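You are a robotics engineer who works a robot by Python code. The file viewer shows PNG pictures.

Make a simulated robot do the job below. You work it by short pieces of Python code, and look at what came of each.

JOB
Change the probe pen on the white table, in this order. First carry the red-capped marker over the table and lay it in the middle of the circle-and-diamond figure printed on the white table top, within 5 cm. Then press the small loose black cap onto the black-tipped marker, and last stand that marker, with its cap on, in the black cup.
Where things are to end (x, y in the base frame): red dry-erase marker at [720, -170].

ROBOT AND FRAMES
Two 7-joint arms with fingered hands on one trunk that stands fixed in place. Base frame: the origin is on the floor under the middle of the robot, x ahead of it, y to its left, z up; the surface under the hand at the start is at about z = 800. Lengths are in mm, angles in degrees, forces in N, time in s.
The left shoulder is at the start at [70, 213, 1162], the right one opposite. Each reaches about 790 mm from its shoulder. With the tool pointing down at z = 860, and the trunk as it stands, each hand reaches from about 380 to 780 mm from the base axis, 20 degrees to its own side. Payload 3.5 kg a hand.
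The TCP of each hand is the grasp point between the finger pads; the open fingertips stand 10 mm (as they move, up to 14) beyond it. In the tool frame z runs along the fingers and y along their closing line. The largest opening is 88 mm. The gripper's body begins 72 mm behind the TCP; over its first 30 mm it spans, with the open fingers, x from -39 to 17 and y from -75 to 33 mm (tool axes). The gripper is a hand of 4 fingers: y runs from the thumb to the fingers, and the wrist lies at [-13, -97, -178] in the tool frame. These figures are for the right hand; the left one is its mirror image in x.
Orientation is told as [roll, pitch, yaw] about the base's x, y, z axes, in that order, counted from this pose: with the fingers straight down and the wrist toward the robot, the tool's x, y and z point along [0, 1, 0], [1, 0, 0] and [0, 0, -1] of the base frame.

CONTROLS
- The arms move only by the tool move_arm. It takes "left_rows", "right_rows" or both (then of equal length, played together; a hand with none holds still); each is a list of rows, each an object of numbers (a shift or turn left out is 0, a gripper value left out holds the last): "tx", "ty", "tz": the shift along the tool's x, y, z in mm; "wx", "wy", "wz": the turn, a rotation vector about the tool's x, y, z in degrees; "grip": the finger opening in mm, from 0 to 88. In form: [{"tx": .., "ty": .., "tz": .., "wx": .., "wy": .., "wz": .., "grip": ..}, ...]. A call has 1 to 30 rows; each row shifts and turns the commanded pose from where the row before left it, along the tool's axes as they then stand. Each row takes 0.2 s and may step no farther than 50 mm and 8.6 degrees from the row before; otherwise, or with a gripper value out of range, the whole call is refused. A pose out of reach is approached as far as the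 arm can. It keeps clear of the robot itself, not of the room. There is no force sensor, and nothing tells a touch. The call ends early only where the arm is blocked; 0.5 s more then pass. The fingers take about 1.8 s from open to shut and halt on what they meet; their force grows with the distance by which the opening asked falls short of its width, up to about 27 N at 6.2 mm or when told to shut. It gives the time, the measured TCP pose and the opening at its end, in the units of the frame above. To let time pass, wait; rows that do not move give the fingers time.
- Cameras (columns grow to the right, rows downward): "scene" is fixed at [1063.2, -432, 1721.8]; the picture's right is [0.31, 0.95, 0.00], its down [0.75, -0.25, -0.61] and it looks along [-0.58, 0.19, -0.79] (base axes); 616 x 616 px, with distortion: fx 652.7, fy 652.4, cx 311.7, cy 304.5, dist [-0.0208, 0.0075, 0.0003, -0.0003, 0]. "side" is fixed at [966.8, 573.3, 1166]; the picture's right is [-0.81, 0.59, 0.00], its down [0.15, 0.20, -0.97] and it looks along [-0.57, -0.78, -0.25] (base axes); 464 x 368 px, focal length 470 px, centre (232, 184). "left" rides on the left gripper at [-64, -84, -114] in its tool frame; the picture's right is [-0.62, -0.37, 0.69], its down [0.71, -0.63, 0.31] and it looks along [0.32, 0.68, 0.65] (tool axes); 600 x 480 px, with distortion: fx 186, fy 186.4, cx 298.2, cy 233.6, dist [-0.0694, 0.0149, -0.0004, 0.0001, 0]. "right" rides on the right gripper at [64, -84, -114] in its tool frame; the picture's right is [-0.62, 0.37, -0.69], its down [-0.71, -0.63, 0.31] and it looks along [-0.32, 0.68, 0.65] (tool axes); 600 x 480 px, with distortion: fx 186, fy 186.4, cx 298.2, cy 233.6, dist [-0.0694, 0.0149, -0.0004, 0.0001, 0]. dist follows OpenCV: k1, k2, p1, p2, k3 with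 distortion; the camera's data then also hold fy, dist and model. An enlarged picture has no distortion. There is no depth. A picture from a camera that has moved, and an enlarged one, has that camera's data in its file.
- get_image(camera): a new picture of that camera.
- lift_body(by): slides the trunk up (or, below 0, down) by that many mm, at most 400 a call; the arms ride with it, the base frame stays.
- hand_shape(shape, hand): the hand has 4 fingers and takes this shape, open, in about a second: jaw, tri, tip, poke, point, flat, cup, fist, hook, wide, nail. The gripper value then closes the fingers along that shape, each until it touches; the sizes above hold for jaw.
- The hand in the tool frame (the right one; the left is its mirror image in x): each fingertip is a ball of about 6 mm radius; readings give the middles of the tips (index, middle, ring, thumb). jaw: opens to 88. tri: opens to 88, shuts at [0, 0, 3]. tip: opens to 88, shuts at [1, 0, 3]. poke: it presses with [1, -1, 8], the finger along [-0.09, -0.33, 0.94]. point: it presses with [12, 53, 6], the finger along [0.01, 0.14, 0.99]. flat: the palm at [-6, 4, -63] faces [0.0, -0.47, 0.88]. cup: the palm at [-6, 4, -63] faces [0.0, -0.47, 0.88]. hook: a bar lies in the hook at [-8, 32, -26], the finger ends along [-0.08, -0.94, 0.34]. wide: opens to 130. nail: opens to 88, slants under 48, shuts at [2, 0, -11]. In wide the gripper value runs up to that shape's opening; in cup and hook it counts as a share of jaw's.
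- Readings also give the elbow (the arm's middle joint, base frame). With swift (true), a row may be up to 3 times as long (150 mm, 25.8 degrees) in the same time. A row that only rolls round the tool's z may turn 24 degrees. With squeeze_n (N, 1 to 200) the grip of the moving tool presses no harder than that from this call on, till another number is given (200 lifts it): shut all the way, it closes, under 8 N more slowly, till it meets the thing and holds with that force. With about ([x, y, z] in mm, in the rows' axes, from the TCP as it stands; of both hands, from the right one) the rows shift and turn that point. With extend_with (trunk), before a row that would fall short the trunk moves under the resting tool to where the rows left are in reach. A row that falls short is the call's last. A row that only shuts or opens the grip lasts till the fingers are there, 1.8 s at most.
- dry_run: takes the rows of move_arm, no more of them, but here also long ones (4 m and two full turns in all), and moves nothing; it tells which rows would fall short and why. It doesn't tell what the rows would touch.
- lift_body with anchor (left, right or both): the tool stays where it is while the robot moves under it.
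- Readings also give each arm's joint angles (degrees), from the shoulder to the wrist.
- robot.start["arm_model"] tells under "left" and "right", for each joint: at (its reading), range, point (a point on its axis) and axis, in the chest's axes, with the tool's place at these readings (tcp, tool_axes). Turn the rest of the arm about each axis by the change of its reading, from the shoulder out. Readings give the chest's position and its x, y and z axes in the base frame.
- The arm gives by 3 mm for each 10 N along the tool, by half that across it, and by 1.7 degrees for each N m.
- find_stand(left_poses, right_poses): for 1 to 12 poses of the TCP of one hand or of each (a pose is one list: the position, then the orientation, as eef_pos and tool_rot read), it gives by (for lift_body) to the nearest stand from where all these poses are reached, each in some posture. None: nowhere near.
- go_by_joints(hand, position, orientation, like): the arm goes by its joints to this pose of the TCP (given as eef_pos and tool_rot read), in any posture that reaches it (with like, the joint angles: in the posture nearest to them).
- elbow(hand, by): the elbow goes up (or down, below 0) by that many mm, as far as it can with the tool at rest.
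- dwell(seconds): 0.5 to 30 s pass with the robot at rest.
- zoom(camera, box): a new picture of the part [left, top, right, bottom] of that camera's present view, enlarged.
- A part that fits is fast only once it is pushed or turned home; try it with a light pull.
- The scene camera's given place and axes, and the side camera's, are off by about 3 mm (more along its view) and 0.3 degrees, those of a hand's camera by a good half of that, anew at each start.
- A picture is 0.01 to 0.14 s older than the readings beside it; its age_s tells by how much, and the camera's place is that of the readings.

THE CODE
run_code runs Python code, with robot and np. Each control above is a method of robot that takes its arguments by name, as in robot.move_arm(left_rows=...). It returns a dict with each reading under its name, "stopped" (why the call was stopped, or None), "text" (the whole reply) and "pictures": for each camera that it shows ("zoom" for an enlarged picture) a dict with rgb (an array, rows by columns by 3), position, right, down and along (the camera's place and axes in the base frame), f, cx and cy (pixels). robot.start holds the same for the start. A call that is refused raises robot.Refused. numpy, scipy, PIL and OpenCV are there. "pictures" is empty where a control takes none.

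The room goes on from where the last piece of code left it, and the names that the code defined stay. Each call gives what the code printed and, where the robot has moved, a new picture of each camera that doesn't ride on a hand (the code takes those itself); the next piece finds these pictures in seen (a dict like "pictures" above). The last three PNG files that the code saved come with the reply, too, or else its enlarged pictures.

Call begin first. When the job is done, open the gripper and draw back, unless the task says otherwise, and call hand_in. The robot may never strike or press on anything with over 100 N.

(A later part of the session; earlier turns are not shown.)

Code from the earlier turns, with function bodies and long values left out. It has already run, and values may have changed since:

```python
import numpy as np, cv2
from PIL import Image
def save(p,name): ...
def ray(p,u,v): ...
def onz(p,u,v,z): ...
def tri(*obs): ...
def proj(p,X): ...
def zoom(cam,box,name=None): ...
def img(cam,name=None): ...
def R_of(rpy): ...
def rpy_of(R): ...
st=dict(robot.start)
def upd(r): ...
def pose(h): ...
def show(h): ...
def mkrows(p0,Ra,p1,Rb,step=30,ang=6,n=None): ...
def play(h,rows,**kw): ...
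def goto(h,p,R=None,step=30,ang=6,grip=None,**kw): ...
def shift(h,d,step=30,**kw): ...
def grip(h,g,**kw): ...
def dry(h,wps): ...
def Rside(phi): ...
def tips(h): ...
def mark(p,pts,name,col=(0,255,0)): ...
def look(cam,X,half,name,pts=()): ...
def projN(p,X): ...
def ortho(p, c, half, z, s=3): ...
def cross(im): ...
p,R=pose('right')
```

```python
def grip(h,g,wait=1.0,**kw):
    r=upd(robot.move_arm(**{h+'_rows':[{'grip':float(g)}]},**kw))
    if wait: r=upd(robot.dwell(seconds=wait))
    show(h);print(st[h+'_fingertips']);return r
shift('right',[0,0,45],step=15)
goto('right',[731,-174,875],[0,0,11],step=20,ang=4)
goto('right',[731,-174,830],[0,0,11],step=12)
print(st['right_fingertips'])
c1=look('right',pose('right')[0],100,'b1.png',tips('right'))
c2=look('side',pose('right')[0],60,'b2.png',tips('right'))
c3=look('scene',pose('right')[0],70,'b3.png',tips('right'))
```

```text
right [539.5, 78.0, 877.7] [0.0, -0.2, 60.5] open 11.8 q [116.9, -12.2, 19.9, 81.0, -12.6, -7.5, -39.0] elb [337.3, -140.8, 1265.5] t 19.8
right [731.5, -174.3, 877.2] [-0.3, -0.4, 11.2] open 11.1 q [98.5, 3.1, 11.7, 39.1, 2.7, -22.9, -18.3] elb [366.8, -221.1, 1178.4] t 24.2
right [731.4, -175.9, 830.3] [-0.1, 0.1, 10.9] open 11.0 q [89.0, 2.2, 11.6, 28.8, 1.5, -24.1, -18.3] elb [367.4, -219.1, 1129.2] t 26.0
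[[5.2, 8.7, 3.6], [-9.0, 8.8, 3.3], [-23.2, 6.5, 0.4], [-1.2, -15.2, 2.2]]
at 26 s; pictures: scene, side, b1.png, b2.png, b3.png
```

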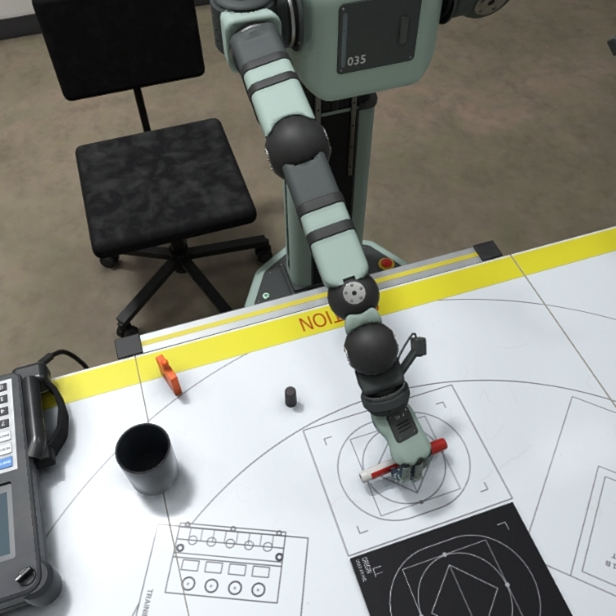

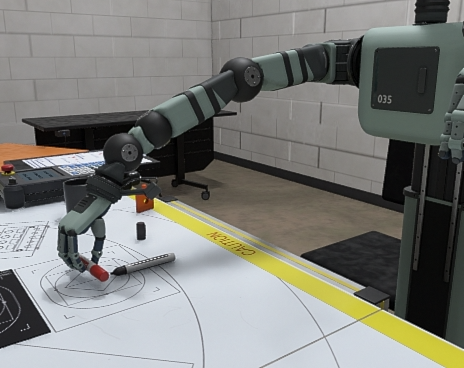

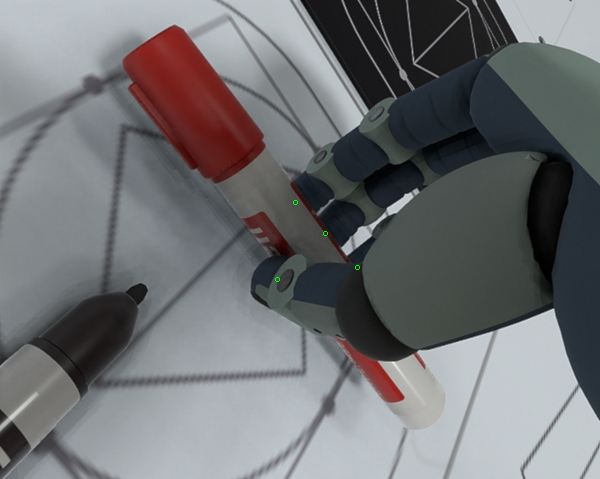

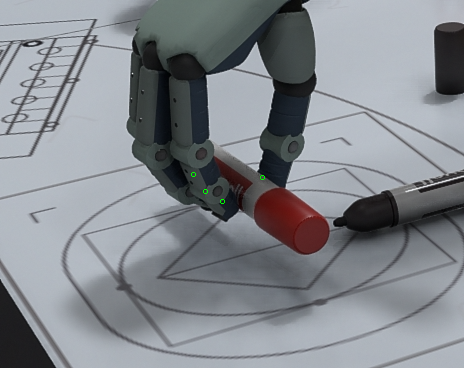

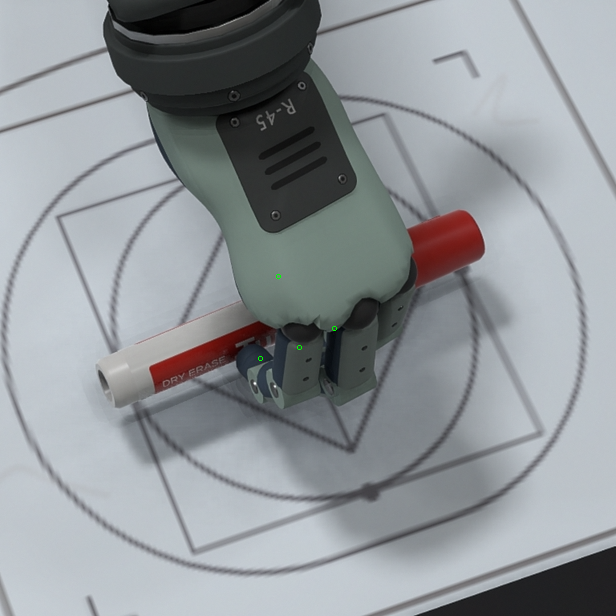

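```python
goto('right',[732,-175,815],[0,0,11],step=5)
goto('right',[732,-175,811],[0,0,11],step=2)
c2=look('side',pose('right')[0],45,'b1.png')
grip('right',17,wait=0.5);grip('right',22,wait=0.5);grip('right',30,wait=0.5)
c1=look('right',pose('right')[0],100,'b2.png',tips('right'))
c2=look('side',pose('right')[0],45,'b3.png')
```

```text
right [732.7, -172.6, 813.7] [0.0, 0.1, 10.9] open 10.4 q [81.6, 0.8, 11.4, 16.5, 1.2, -29.0, -18.0] elb [357.7, -212.6, 1092.1] t 27.2
right [733.0, -176.8, 811.8] [0.4, 0.0, 11.0] open 9.9 q [80.3, 1.1, 11.7, 14.5, 0.5, -29.7, -18.1] elb [356.5, -213.6, 1085.1] t 27.9
right [733.0, -176.6, 812.0] [0.3, 0.0, 11.0] open 15.3 q [80.3, 1.1, 11.7, 14.5, 0.5, -29.6, -18.1] elb [356.5, -213.6, 1085.1] t 29.7
[[4.8, 14.4, 3.3], [-8.9, 14.4, 2.7], [-23.6, 15.2, 1.2], [-0.9, -15.1, 2.8]]
right [733.0, -176.6, 812.0] [0.3, 0.0, 11.0] open 19.3 q [80.3, 1.1, 11.7, 14.5, 0.5, -29.6, -18.1] elb [356.5, -213.6, 1085.1] t 30.9
[[4.9, 17.0, 3.5], [-9.3, 16.9, 3.8], [-24.5, 17.9, 1.5], [0.1, -17.1, 3.0]]
right [733.0, -176.6, 812.0] [0.3, 0.0, 11.0] open 26.4 q [80.3, 1.1, 11.7, 14.5, 0.5, -29.6, -18.1] elb [356.5, -213.6, 1085.1] t 32.4
[[5.1, 21.1, 3.8], [-9.2, 20.9, 3.3], [-24.2, 22.1, 0.5], [-0.7, -20.4, 2.6]]
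at 32 s; pictures: scene, side, b1.png, b2.png, b3.png
```

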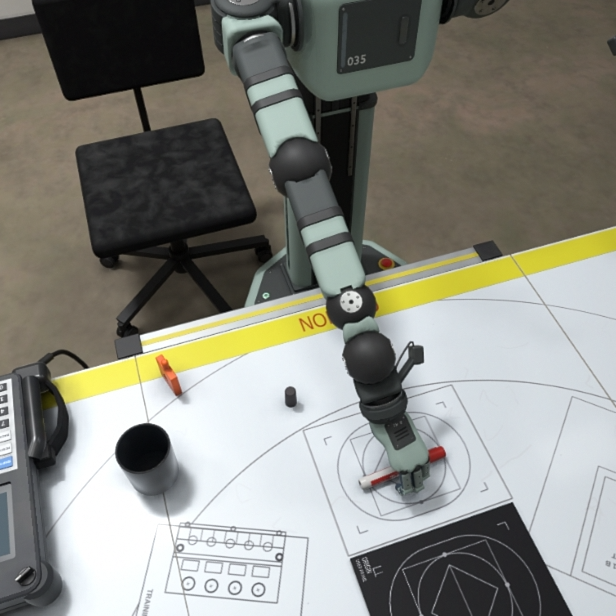

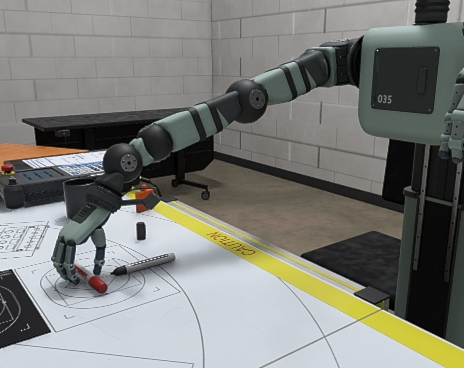

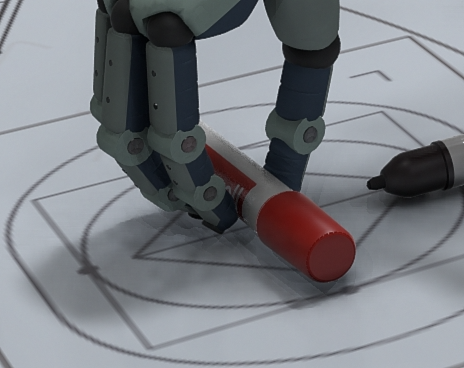

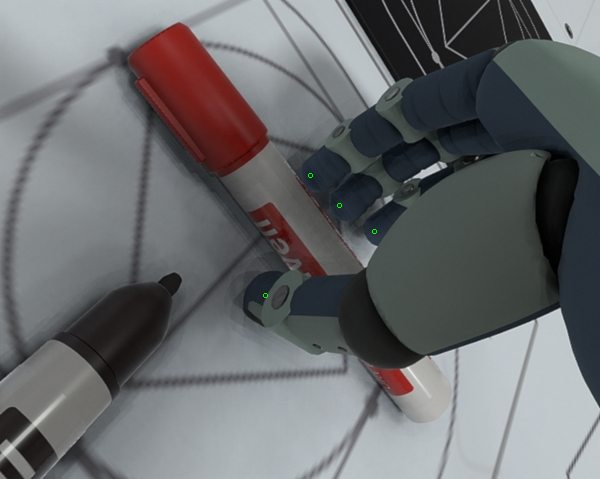

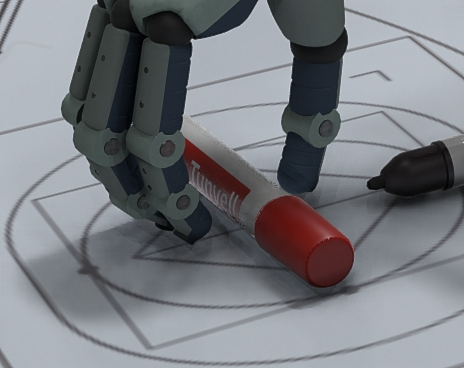

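```python
grip('right',34,wait=0.5)
shift('right',[0,0,30],step=8)
goto('right',[680,-170,960],[0,0,30],step=25)
r=upd(robot.lift_body(by=-70));show('right');show('left');print(st['chest position'])
goto('right',[625,-160,880],[0,0,90],step=25)
c1=look('right',[630,-160,809],130,'b1.png',tips('right'))
c3=look('scene',[725,-170,809],70,'b3.png',[[720-3.5,-170-2,809]])
```

```text
right [733.0, -176.6, 812.0] [0.3, 0.0, 11.0] open 30.9 q [80.3, 1.1, 11.7, 14.5, 0.5, -29.6, -18.1] elb [356.5, -213.6, 1085.1] t 33.8
[[5.2, 22.2, 3.8], [-9.4, 23.0, 4.2], [-24.0, 23.7, 0.8], [-0.1, -22.9, 2.8]]
right [731.3, -176.4, 841.9] [0.3, 0.0, 11.0] open 30.9 q [91.5, 2.8, 11.6, 31.8, 1.2, -23.7, -18.0] elb [367.3, -223.3, 1140.5] t 34.9
right [677.5, -168.3, 961.7] [-0.2, -0.1, 29.8] open 30.9 q [119.8, 9.9, 10.4, 65.4, -8.0, -23.8, -31.9] elb [337.7, -259.3, 1278.9] t 36.7
right [678.4, -169.7, 893.0] [-0.2, -0.2, 29.8] open 30.9 q [119.5, 10.2, 10.9, 65.2, -7.5, -23.8, -32.3] elb [339.3, -262.9, 1209.6] t 38.1
left [477.1, 331.1, 1010.9] [0.0, 0.1, -0.1] open 87.9 q [158.2, 62.3, 39.9, 115.8, 64.4, -3.3, -42.1] elb [145.9, 465.9, 1224.9] t 38.1
[3.2, 1.2, 1091.7]
right [627.1, -160.3, 877.3] [0.5, 0.2, 89.8] open 30.9 q [99.7, 15.0, 23.0, 33.1, -35.2, -70.6, -65.8] elb [358.0, -276.2, 1117.0] t 41.5
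at 41 s; pictures: scene, side, b1.png, b3.png
```

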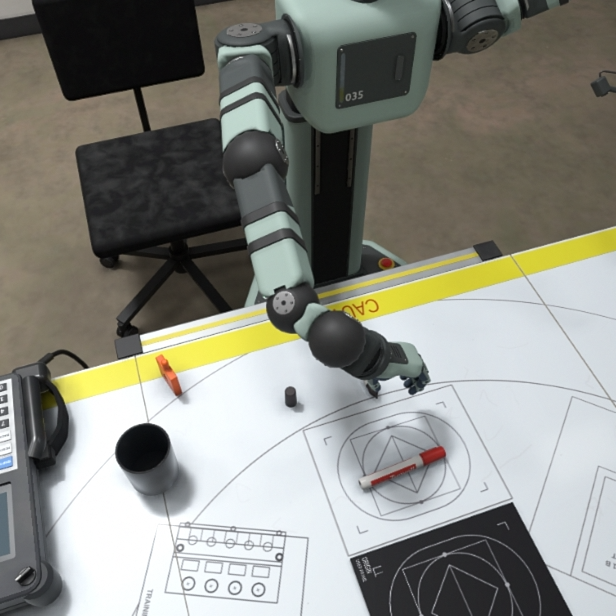

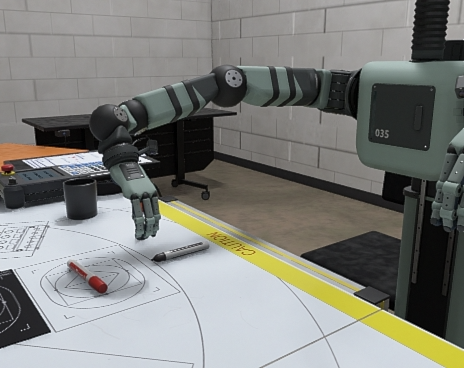

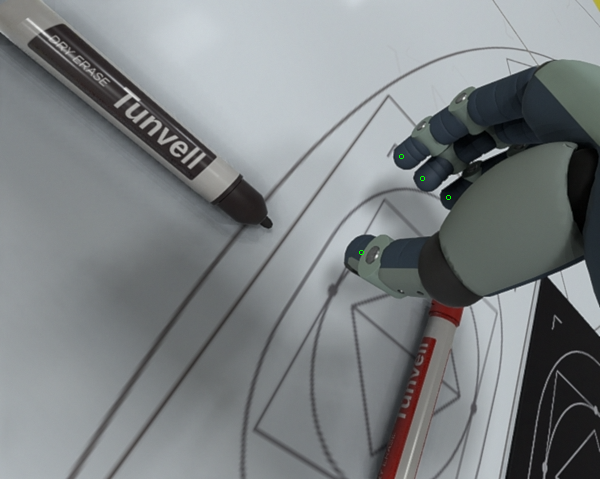

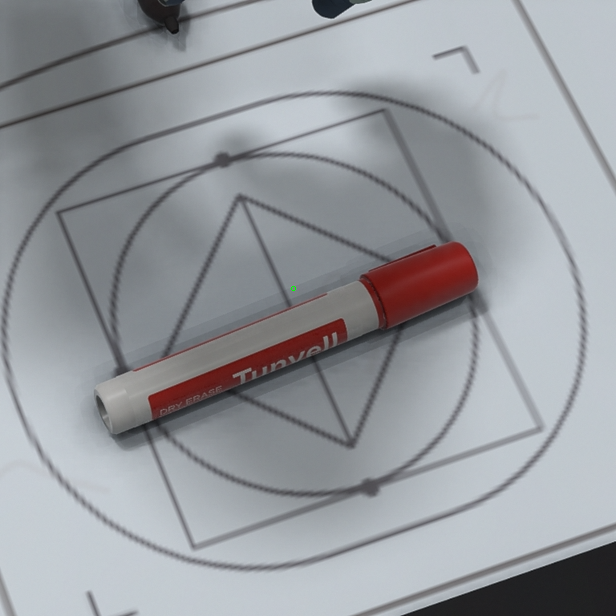

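```python
Rr3=img('right')
print(onz(c1,270,226,809.3),onz(c1,228,195,809.3))
print('red',onz(c3,104,410,809.5),onz(c3,472,262,809.5))
c2=look('side',[550,-160,809],55,'b2.png')
c1=look('right',[550,-160,809],150,'b1.png')
Image.fromarray(cross(ortho(c1,[550,-160],90,809.3,4))).save('o.png')
```

```text
[ 612.27875616 -170.98216191  809.3       ] [ 588.45269026 -172.53470497  809.3       ]
red [ 736.66783661 -249.07056816  809.5       ] [ 726.96481642 -110.24143567  809.5       ]
at 41 s; pictures: b2.png, b1.png, o.png
```

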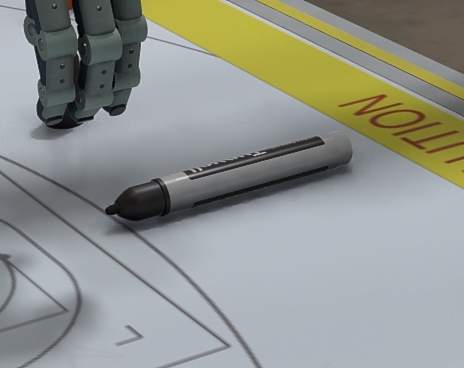

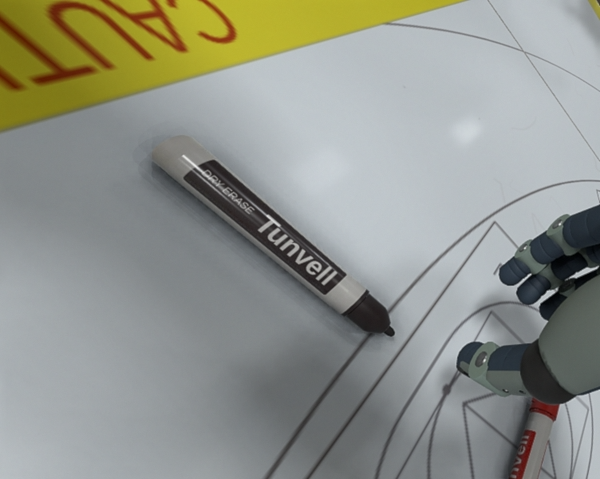

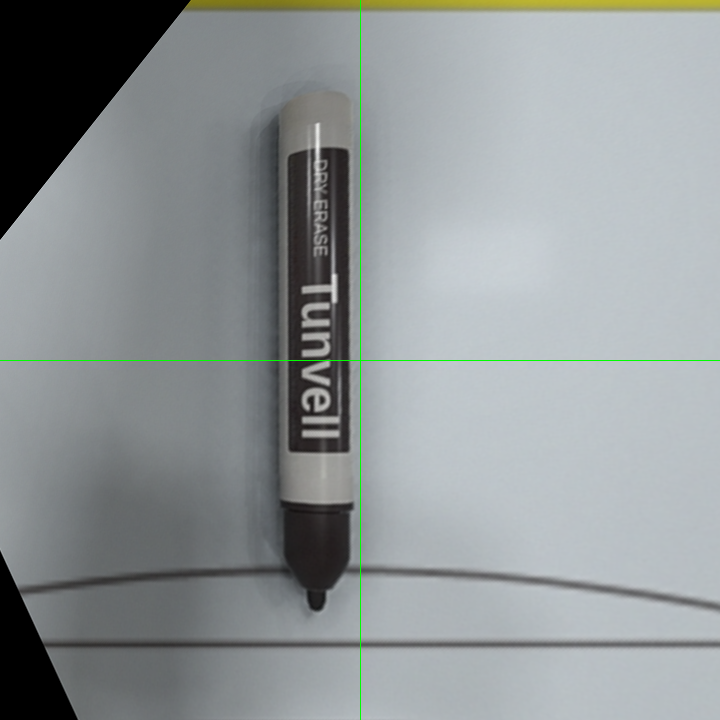

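```python
goto('right',[548,-171,880],[0,0,90],step=20)
upd(robot.hand_shape(shape='tri',hand='right'));print(st['right_fingertips'])
grip('right',36,wait=1.5)
grip('right',17)
c1=look('right',pose('right')[0],80,'b1.png',tips('right'))
c2=look('side',pose('right')[0],45,'b2.png')
grip('right',36)
```

```text
right [547.8, -171.6, 879.9] [0.0, 0.0, 90.4] open 30.9 q [121.6, 13.8, -2.7, 73.4, -47.5, -45.6, -67.9] elb [329.3, -285.0, 1218.4] t 42.9
[[6.8, 46.6, 3.0], [-7.1, 48.8, 4.0], [-20.4, -5.5, -42.3], [-0.1, -49.0, 2.2]]
right [548.4, -171.8, 878.5] [0.0, 0.0, 90.4] open 35.8 q [121.3, 13.9, -2.5, 73.0, -47.5, -45.8, -67.8] elb [326.8, -287.3, 1215.2] t 47.8
[[6.5, 24.3, 4.7], [-6.5, 24.6, 3.2], [-20.6, -6.6, -46.6], [0.2, -24.9, 1.6]]
right [548.4, -171.8, 878.5] [0.0, 0.0, 90.4] open 18.3 q [121.3, 13.9, -2.5, 73.0, -47.5, -45.8, -67.8] elb [326.8, -287.3, 1215.2] t 50.3
[[6.7, 13.7, 3.1], [-6.8, 15.4, 2.8], [-20.0, -6.2, -45.9], [-0.1, -14.3, 2.0]]
right [548.4, -171.8, 878.5] [0.0, 0.0, 90.4] open 35.4 q [121.3, 13.9, -2.5, 73.0, -47.5, -45.8, -67.8] elb [326.8, -287.3, 1215.2] t 52.2
[[7.3, 23.5, 3.2], [-6.7, 23.3, 3.7], [-20.0, -6.2, -45.9], [-0.3, -24.1, 1.3]]
at 52 s; pictures: scene, side, b1.png, b2.png
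```

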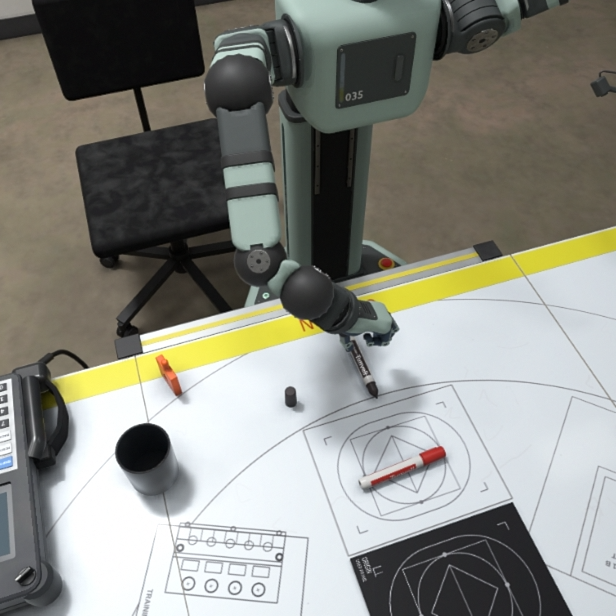

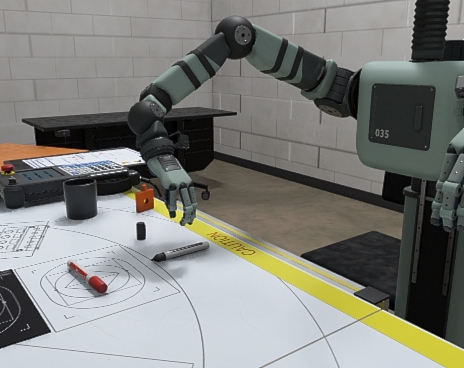

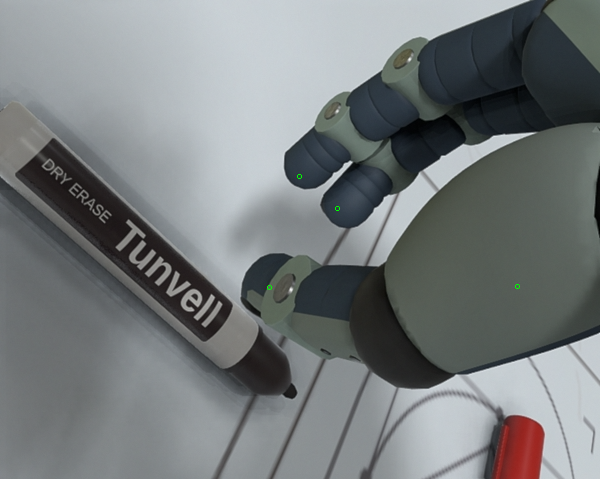

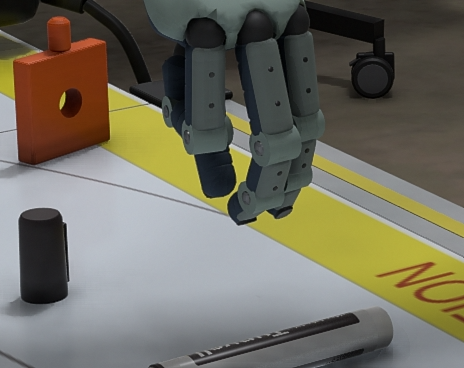

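```python
goto('right',[546,-171,835],[0,0,90],step=12)
c1=look('right',[546,-171,809],110,'b1.png',tips('right'))
Image.fromarray(cross(ortho(c1,pose('right')[0],80,809.3,4))).save('o.png')
```

```text
right [545.2, -169.4, 834.9] [-0.5, -0.3, 89.8] open 35.4 q [116.4, 13.0, -3.5, 73.3, -46.9, -40.5, -71.1] elb [339.5, -282.5, 1193.2] t 53.3
at 53 s; pictures: scene, side, b1.png, o.png
```

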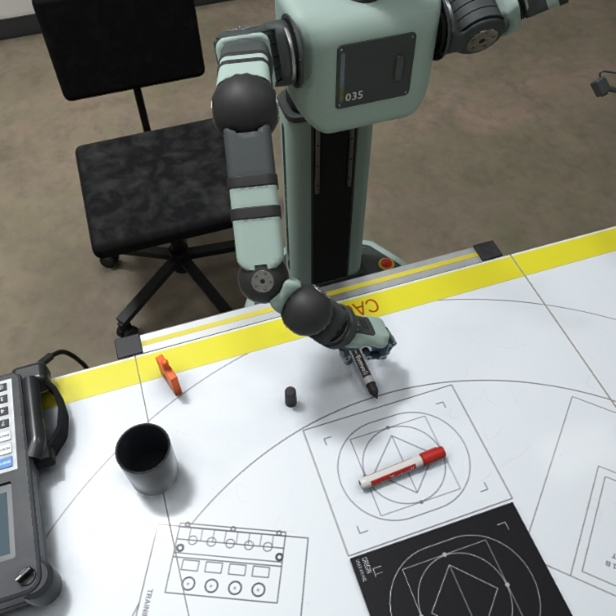

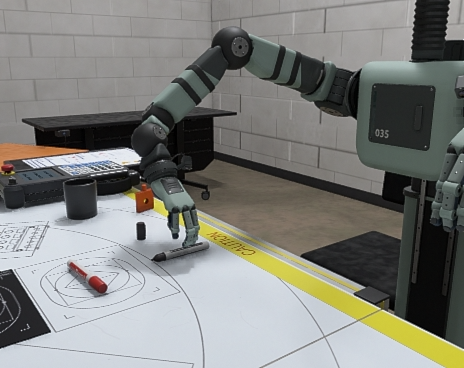

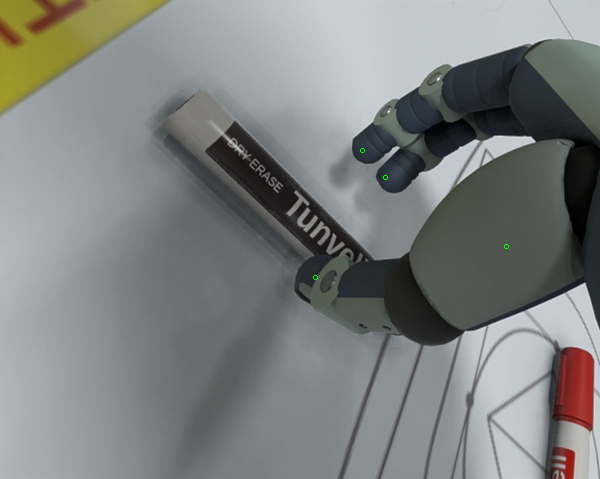

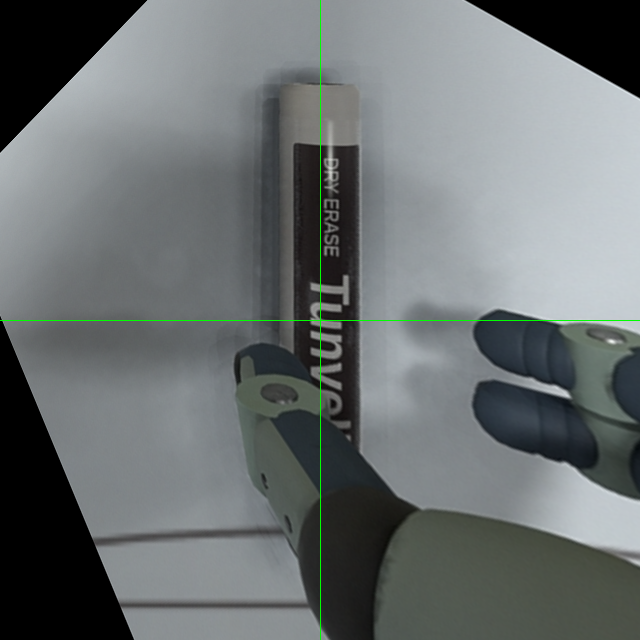

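```python
goto('right',[545.5,-169.6,817],[0,0,90],step=8)
goto('right',[545.5,-169.6,811.3],[0,0,90],step=3)
grip('right',0,squeeze_n=8,wait=2)
c1=look('right',pose('right')[0],100,'b1.png',tips('right'))
shift('right',[0,0,24],step=8)
print(st['right_fingertips'])
c1=look('right',pose('right')[0],100,'b2.png',tips('right'))
c2=look('side',pose('right')[0],60,'b3.png')
```

```text
right [544.9, -170.4, 817.3] [0.3, 0.1, 89.8] open 35.4 q [113.3, 12.9, -3.0, 71.0, -46.5, -40.4, -71.3] elb [343.1, -282.4, 1180.2] t 54.4
right [547.0, -168.9, 812.5] [0.2, 0.1, 90.4] open 35.4 q [112.2, 12.8, -2.7, 70.1, -46.5, -40.5, -71.6] elb [346.6, -277.1, 1174.4] t 55.5
right [547.0, -169.0, 812.4] [0.2, 0.1, 90.4] open 11.3 q [112.2, 12.9, -2.7, 70.1, -46.5, -40.5, -71.6] elb [346.6, -277.1, 1174.4] t 59.0
[[7.5, 10.2, 3.2], [-6.9, 10.8, 3.0], [-21.7, -4.0, -55.0], [0.4, -14.1, 2.1]]
right [545.4, -169.0, 835.9] [0.2, 0.2, 90.4] open 11.3 q [115.8, 12.9, -3.0, 71.8, -47.0, -42.0, -70.2] elb [342.1, -283.2, 1190.9] t 59.9
[[7.5, 10.2, 3.2], [-6.9, 10.8, 3.0], [-21.7, -4.0, -55.0], [0.4, -14.1, 2.1]]
at 60 s; pictures: scene, side, b1.png, b2.png, b3.png
```

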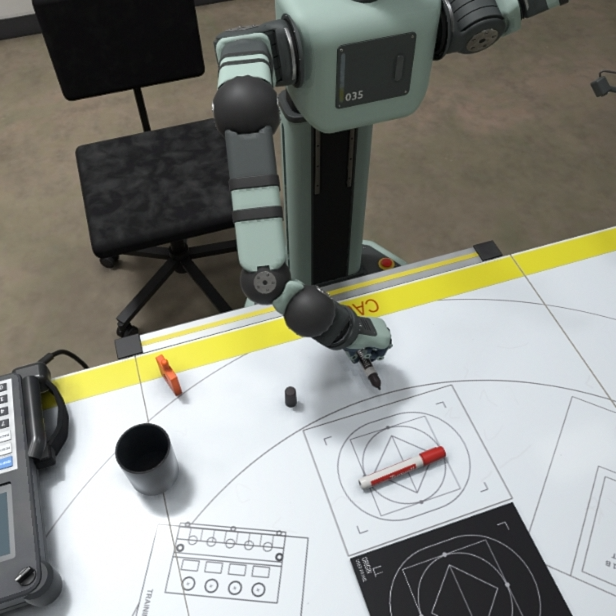

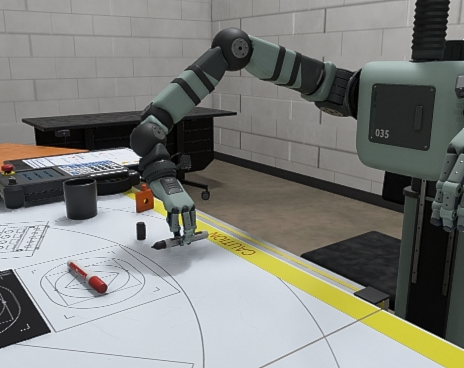

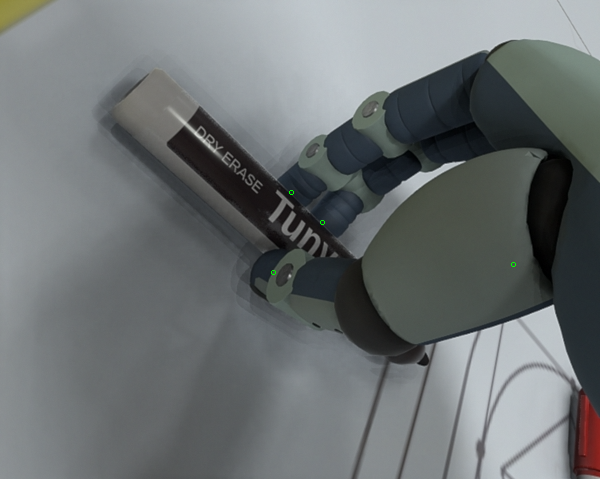

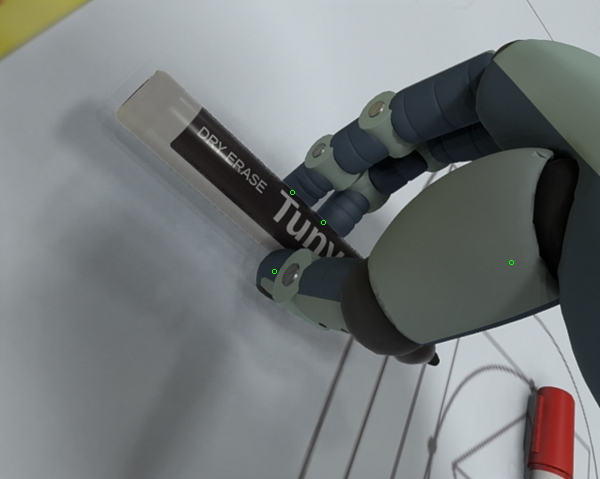

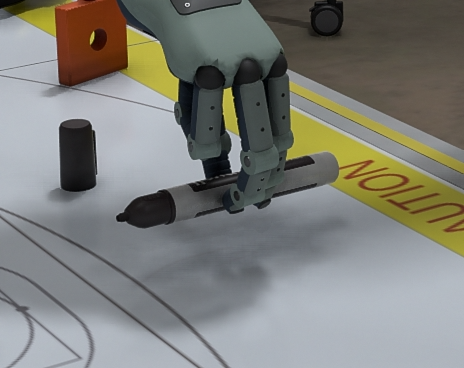

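```python
shift('right',[0,0,30],step=15)
goto('right',[545,-10,865],[0,0,0],step=20,ang=5)
goto('right',[545,-10,820],[0,0,0],step=10)
goto('right',[545,-10,811],[0,0,0],step=3)
c2=look('side',pose('right')[0],55,'b1.png')
grip('right',16,wait=0.7);grip('right',20,wait=0.7);grip('right',25,wait=0.7);grip('right',36,wait=1)
c1=look('right',pose('right')[0],100,'b2.png',tips('right'))
upd(robot.dwell(seconds=1))
c1=look('right',pose('right')[0],100,'b3.png',tips('right'))
```

```text
right [547.4, -169.6, 865.8] [0.2, 0.2, 90.4] open 11.3 q [119.7, 13.2, -2.8, 72.8, -47.5, -44.5, -68.2] elb [334.9, -280.5, 1209.7] t 60.8
right [544.6, -7.5, 865.0] [0.1, -0.3, -0.3] open 11.9 q [132.3, -12.1, 31.9, 99.2, 30.8, 3.1, 17.1] elb [299.5, -137.0, 1268.7] t 65.1
right [543.6, -12.1, 821.9] [0.0, -0.4, 0.0] open 11.9 q [124.5, -11.4, 32.0, 97.2, 33.0, 9.1, 15.4] elb [319.9, -139.7, 1232.8] t 66.7
right [545.8, -11.3, 812.9] [0.1, 0.0, 0.4] open 12.0 q [122.7, -11.7, 31.3, 96.0, 32.1, 9.5, 14.6] elb [326.5, -137.5, 1228.4] t 67.8
right [544.0, -10.5, 810.4] [0.1, 0.1, 0.5] open 17.6 q [122.6, -11.7, 31.3, 96.0, 32.1, 9.6, 14.7] elb [321.6, -135.5, 1222.7] t 69.2
[[6.8, 12.3, 4.4], [-8.2, 12.1, 3.0], [-21.7, -4.0, -55.0], [-0.4, -16.1, 2.3]]
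right [544.1, -10.8, 810.3] [0.1, 0.1, 0.5] open 20.4 q [122.6, -11.7, 31.3, 96.0, 32.1, 9.5, 14.7] elb [321.6, -135.5, 1222.7] t 70.6
[[7.0, 13.8, 3.1], [-7.5, 15.4, 2.7], [-21.7, -4.0, -55.0], [0.5, -17.8, 0.8]]
right [545.6, -11.5, 809.3] [0.1, 0.1, 0.6] open 23.6 q [122.6, -11.6, 31.2, 96.0, 32.1, 9.5, 14.6] elb [324.5, -137.9, 1225.3] t 72.9
[[6.7, 18.7, 4.3], [-7.0, 17.8, 2.7], [-20.9, -6.2, -46.1], [-0.7, -19.0, 2.7]]
right [545.7, -11.3, 809.1] [0.1, 0.0, 0.5] open 36.7 q [122.5, -11.7, 31.2, 96.0, 32.1, 9.7, 14.6] elb [324.5, -137.9, 1225.3] t 74.9
[[6.3, 23.4, 4.7], [-6.0, 23.3, 3.2], [-20.9, -6.2, -46.1], [0.8, -24.0, 1.6]]
at 76 s; pictures: scene, side, b1.png, b2.png, b3.png
```

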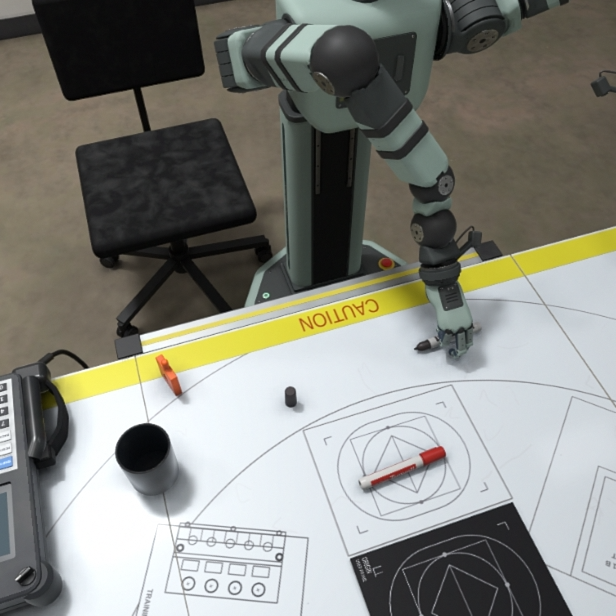

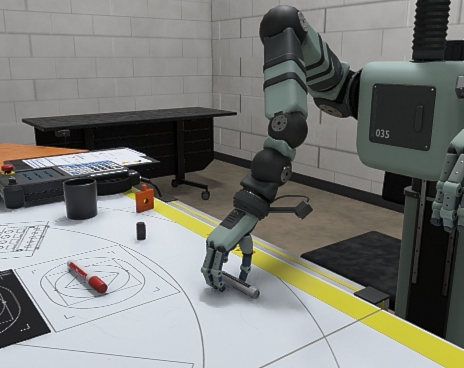

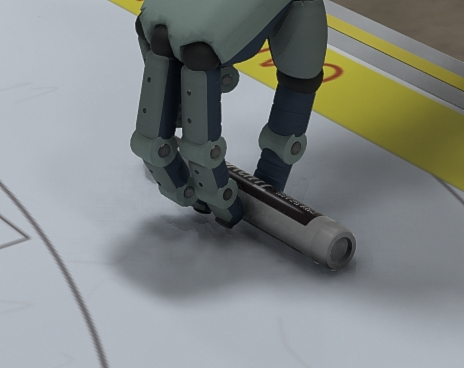

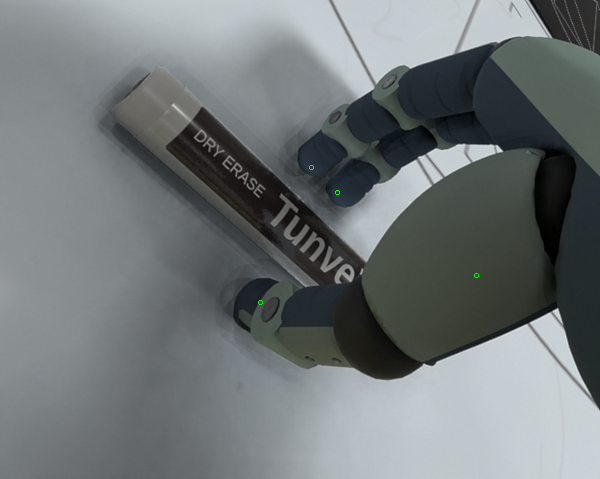

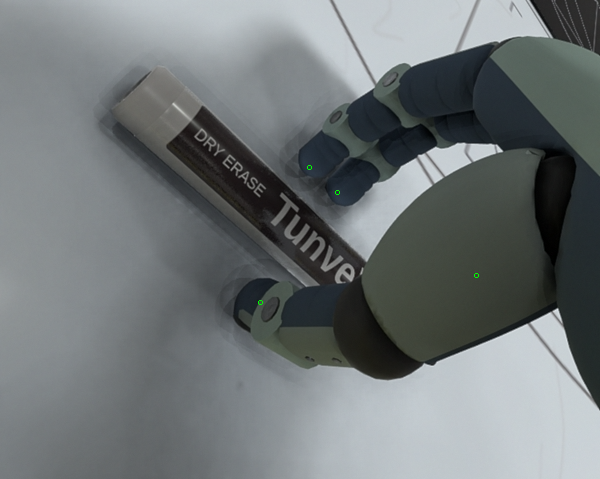

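```python
shift('right',[0,0,40],step=8)
goto('right',[545,-60,910],[0,0,0],step=20)
goto('right',[570,-301,910],[0,0,0],step=30)
upd(robot.hand_shape(shape='tri',hand='left'))
goto('left',[520,150,960],[0,0,0],step=30,grip=36)
goto('left',[545,-20,870],[0,0,0],step=25)
print(st['left_fingertips'])
c1=look('left',[545,-15,809],120,'b1.png',tips('left'))
Image.fromarray(cross(ortho(c1,pose('left')[0],80,809.3,4))).save('o.png')
c4=look('right',[570,-301,820],60,'b2.png')
```

```text
right [545.6, -10.7, 850.1] [0.1, 0.2, 0.5] open 36.5 q [128.5, -10.1, 33.3, 97.9, 32.8, 5.2, 14.1] elb [309.5, -144.7, 1249.6] t 77.3
right [543.7, -61.7, 911.2] [0.2, 0.2, -0.1] open 36.5 q [138.8, -1.1, 32.0, 105.1, 30.8, 1.1, 9.1] elb [279.8, -192.6, 1294.5] t 78.5
right [568.7, -300.0, 911.2] [-0.1, -0.2, 0.1] open 36.5 q [142.8, 27.9, 7.7, 102.7, 14.7, -1.3, -25.5] elb [251.0, -345.9, 1285.4] t 81.5
left [519.9, 147.8, 962.1] [0.1, -0.2, 0.0] open 34.5 q [137.6, 29.6, 50.3, 114.7, 54.8, 5.4, -9.7] elb [263.8, 339.1, 1276.3] t 84.9
left [544.2, -19.1, 871.3] [-0.2, 0.2, 0.0] open 34.5 q [119.1, -2.5, 54.6, 91.8, 54.9, 9.0, 4.2] elb [335.4, 176.9, 1220.1] t 87.1
[[-7.0, 23.9, 3.0], [7.4, 24.0, 3.0], [20.8, -6.6, -47.0], [-0.4, -24.6, 3.2]]
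at 87 s; pictures: scene, side, b1.png, o.png, b2.png
```

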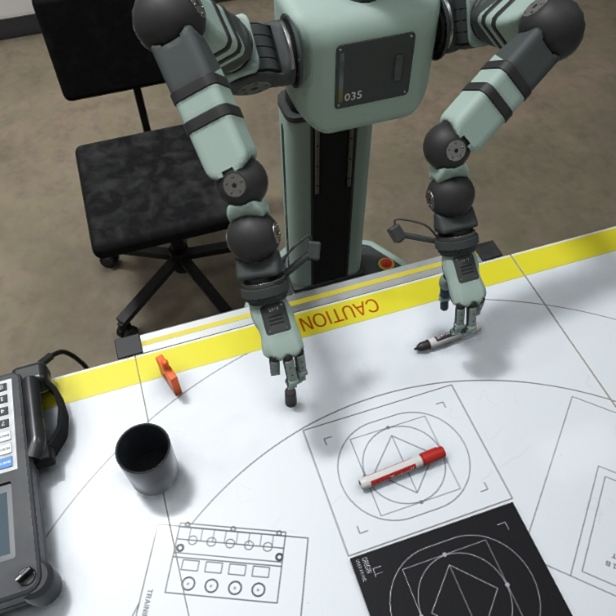

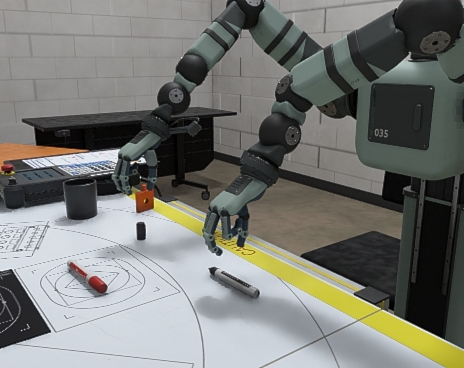

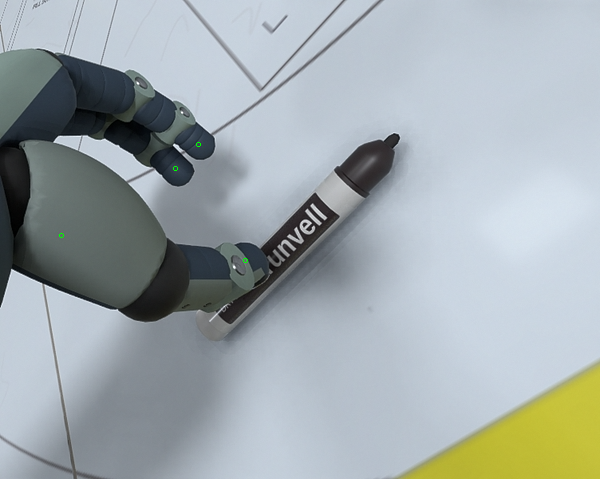

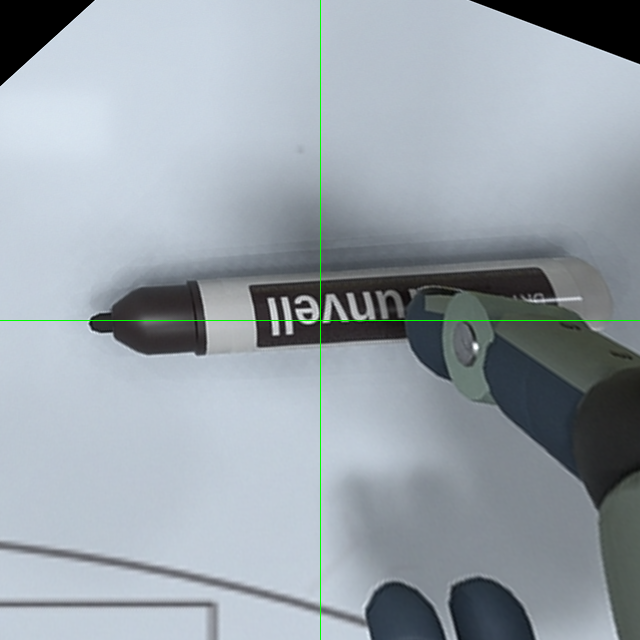

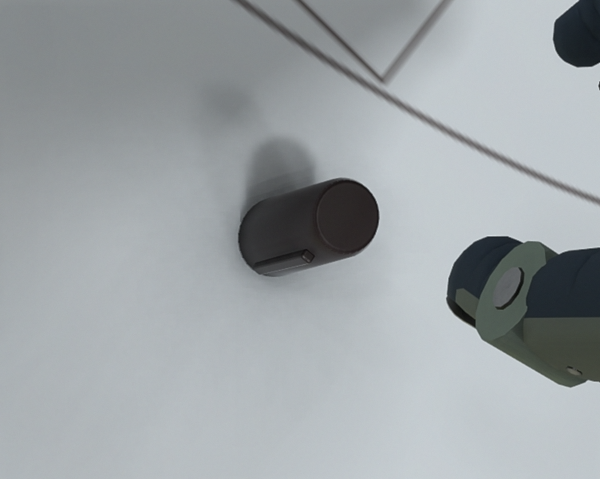

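```python
goto('left',[541.6,-22.4,830],[0,0,3.3],step=12)
c1=look('left',[545,-25,809],120,'b1.png',tips('left'))
Image.fromarray(cross(ortho(c1,pose('left')[0],80,809.3,4))).save('o.png')
```

```text
left [542.5, -23.5, 829.3] [0.3, -0.1, 3.3] open 34.5 q [113.8, -6.5, 52.0, 88.6, 55.4, 12.4, 8.5] elb [341.7, 157.6, 1193.3] t 88.3
at 88 s; pictures: scene, side, b1.png, o.png
```

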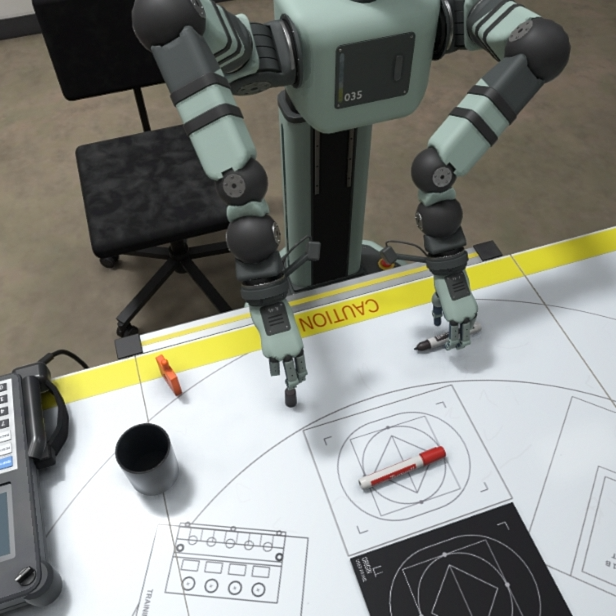

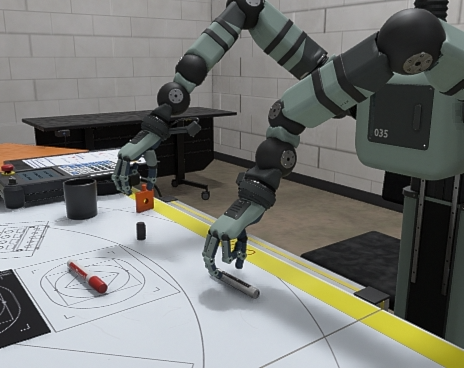

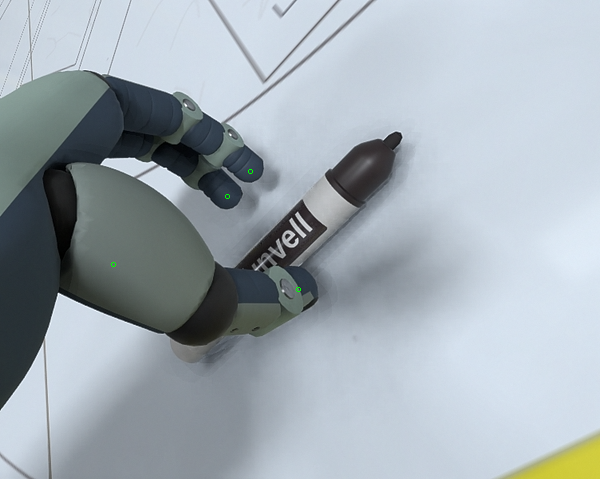

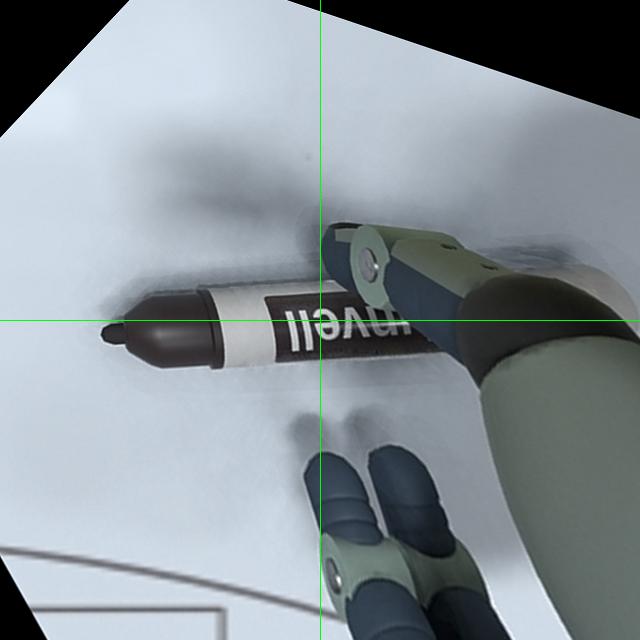

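```python
shift('left',[0,0,-13],step=7)
shift('left',[0,0,810.8-pose('left')[0][2]],step=3)
grip('left',0,squeeze_n=10,wait=2)
c1=look('left',pose('left')[0],100,'b1.png',tips('left'))
shift('left',[0,0,24],step=8)
print(st['left_fingertips'])
c1=look('left',pose('left')[0],100,'b2.png',tips('left'))
c2=look('side',pose('left')[0],50,'b3.png')
```

```text
left [542.8, -23.0, 816.5] [0.3, -0.1, 3.2] open 34.5 q [112.2, -7.0, 50.9, 88.0, 54.6, 13.6, 8.6] elb [348.2, 152.3, 1185.6] t 89.0
left [541.7, -23.3, 809.8] [0.3, -0.1, 3.2] open 34.5 q [111.4, -7.3, 50.5, 87.7, 54.2, 14.1, 8.7] elb [347.3, 153.2, 1182.6] t 89.9
left [542.2, -22.9, 810.1] [0.3, -0.1, 3.2] open 10.5 q [111.5, -7.3, 50.5, 87.7, 54.2, 14.1, 8.7] elb [345.8, 153.5, 1180.0] t 93.4
[[-6.9, 12.3, 3.0], [6.9, 11.7, 4.2], [21.2, -3.7, -55.4], [0.5, -12.4, 2.8]]
left [542.6, -23.7, 833.5] [0.3, -0.1, 3.2] open 10.6 q [114.6, -6.5, 52.0, 89.0, 55.4, 11.8, 8.6] elb [339.2, 159.1, 1195.6] t 94.3
[[-6.9, 12.3, 3.0], [6.9, 11.7, 4.2], [21.2, -3.7, -55.4], [0.5, -12.4, 2.8]]
at 94 s; pictures: scene, side, b1.png, b2.png, b3.png
```

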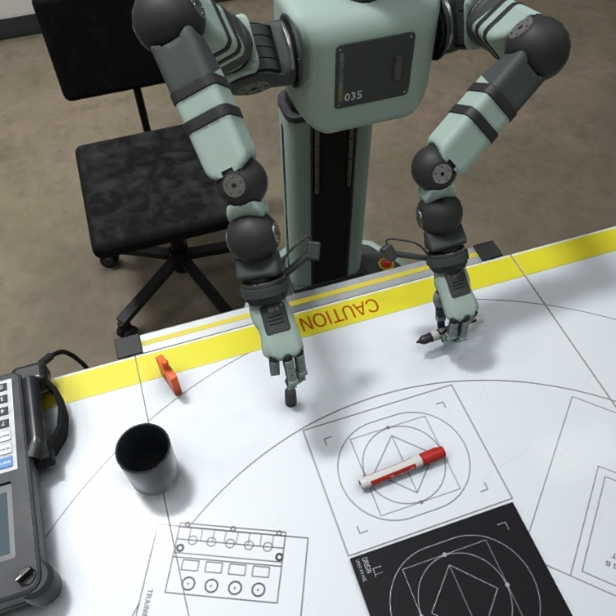

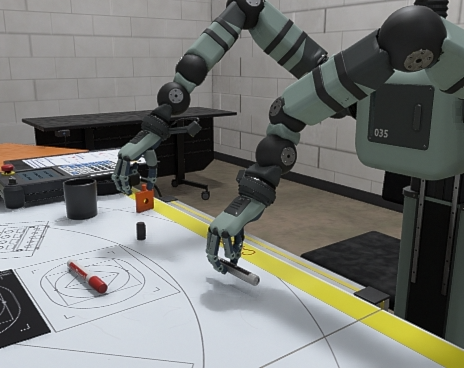

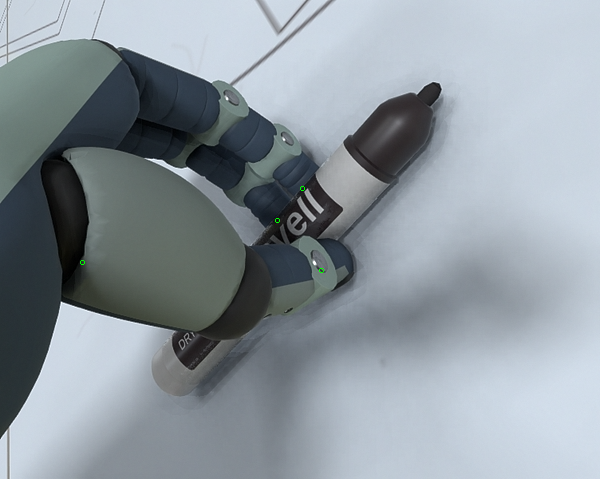

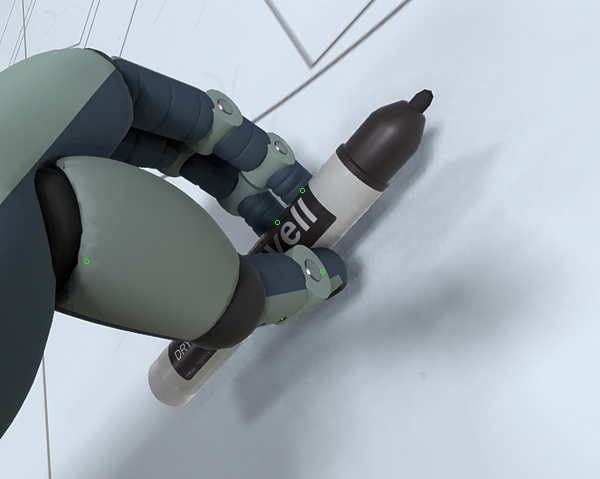

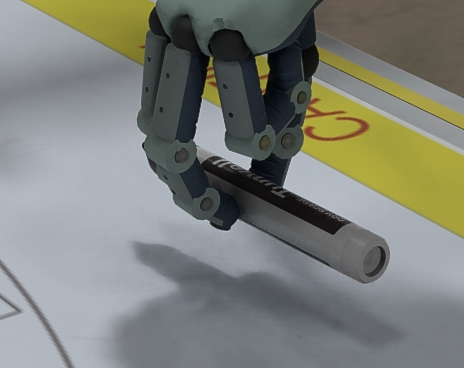

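```python
dry('left',[([535,-30,935],[0,0,3]),([530,-50,935],Rside(-75)),([530,-50,872],Rside(-75))])
goto('left',[535,-30,935],step=20)
goto('left',[530,-50,935],Rside(-75),ang=4)
print(st['left_fingertips'])
c1=look('left',pose('left')[0],100,'b1.png',tips('left'))
c2=look('side',pose('left')[0],65,'b2.png')
c3=look('scene',pose('left')[0],60,'b3.png')
```

```text
every row is in reach
left fingertips at the last pose, as now bent (base frame): [[543.0, -48.0, 880.0], [542.0, -49.0, 866.0], [512.0, 4.0, 852.0], [519.0, -54.0, 873.0]]
left [533.9, -28.5, 937.4] [0.3, -0.2, 3.2] open 10.9 q [126.5, -3.3, 60.2, 91.5, 62.4, 1.4, 7.1] elb [314.7, 171.8, 1254.7] t 95.9
left [531.3, -49.5, 933.9] [-90.2, 0.2, 15.1] open 9.7 q [80.2, 31.0, 56.8, 109.0, -48.7, 33.9, -24.0] elb [328.5, 342.9, 1032.4] t 101.0
[[-7.1, 11.7, 3.4], [6.1, 12.3, 3.3], [21.2, -3.7, -55.4], [1.3, -12.3, 2.9]]
at 101 s; pictures: scene, side, b1.png, b2.png, b3.png
```

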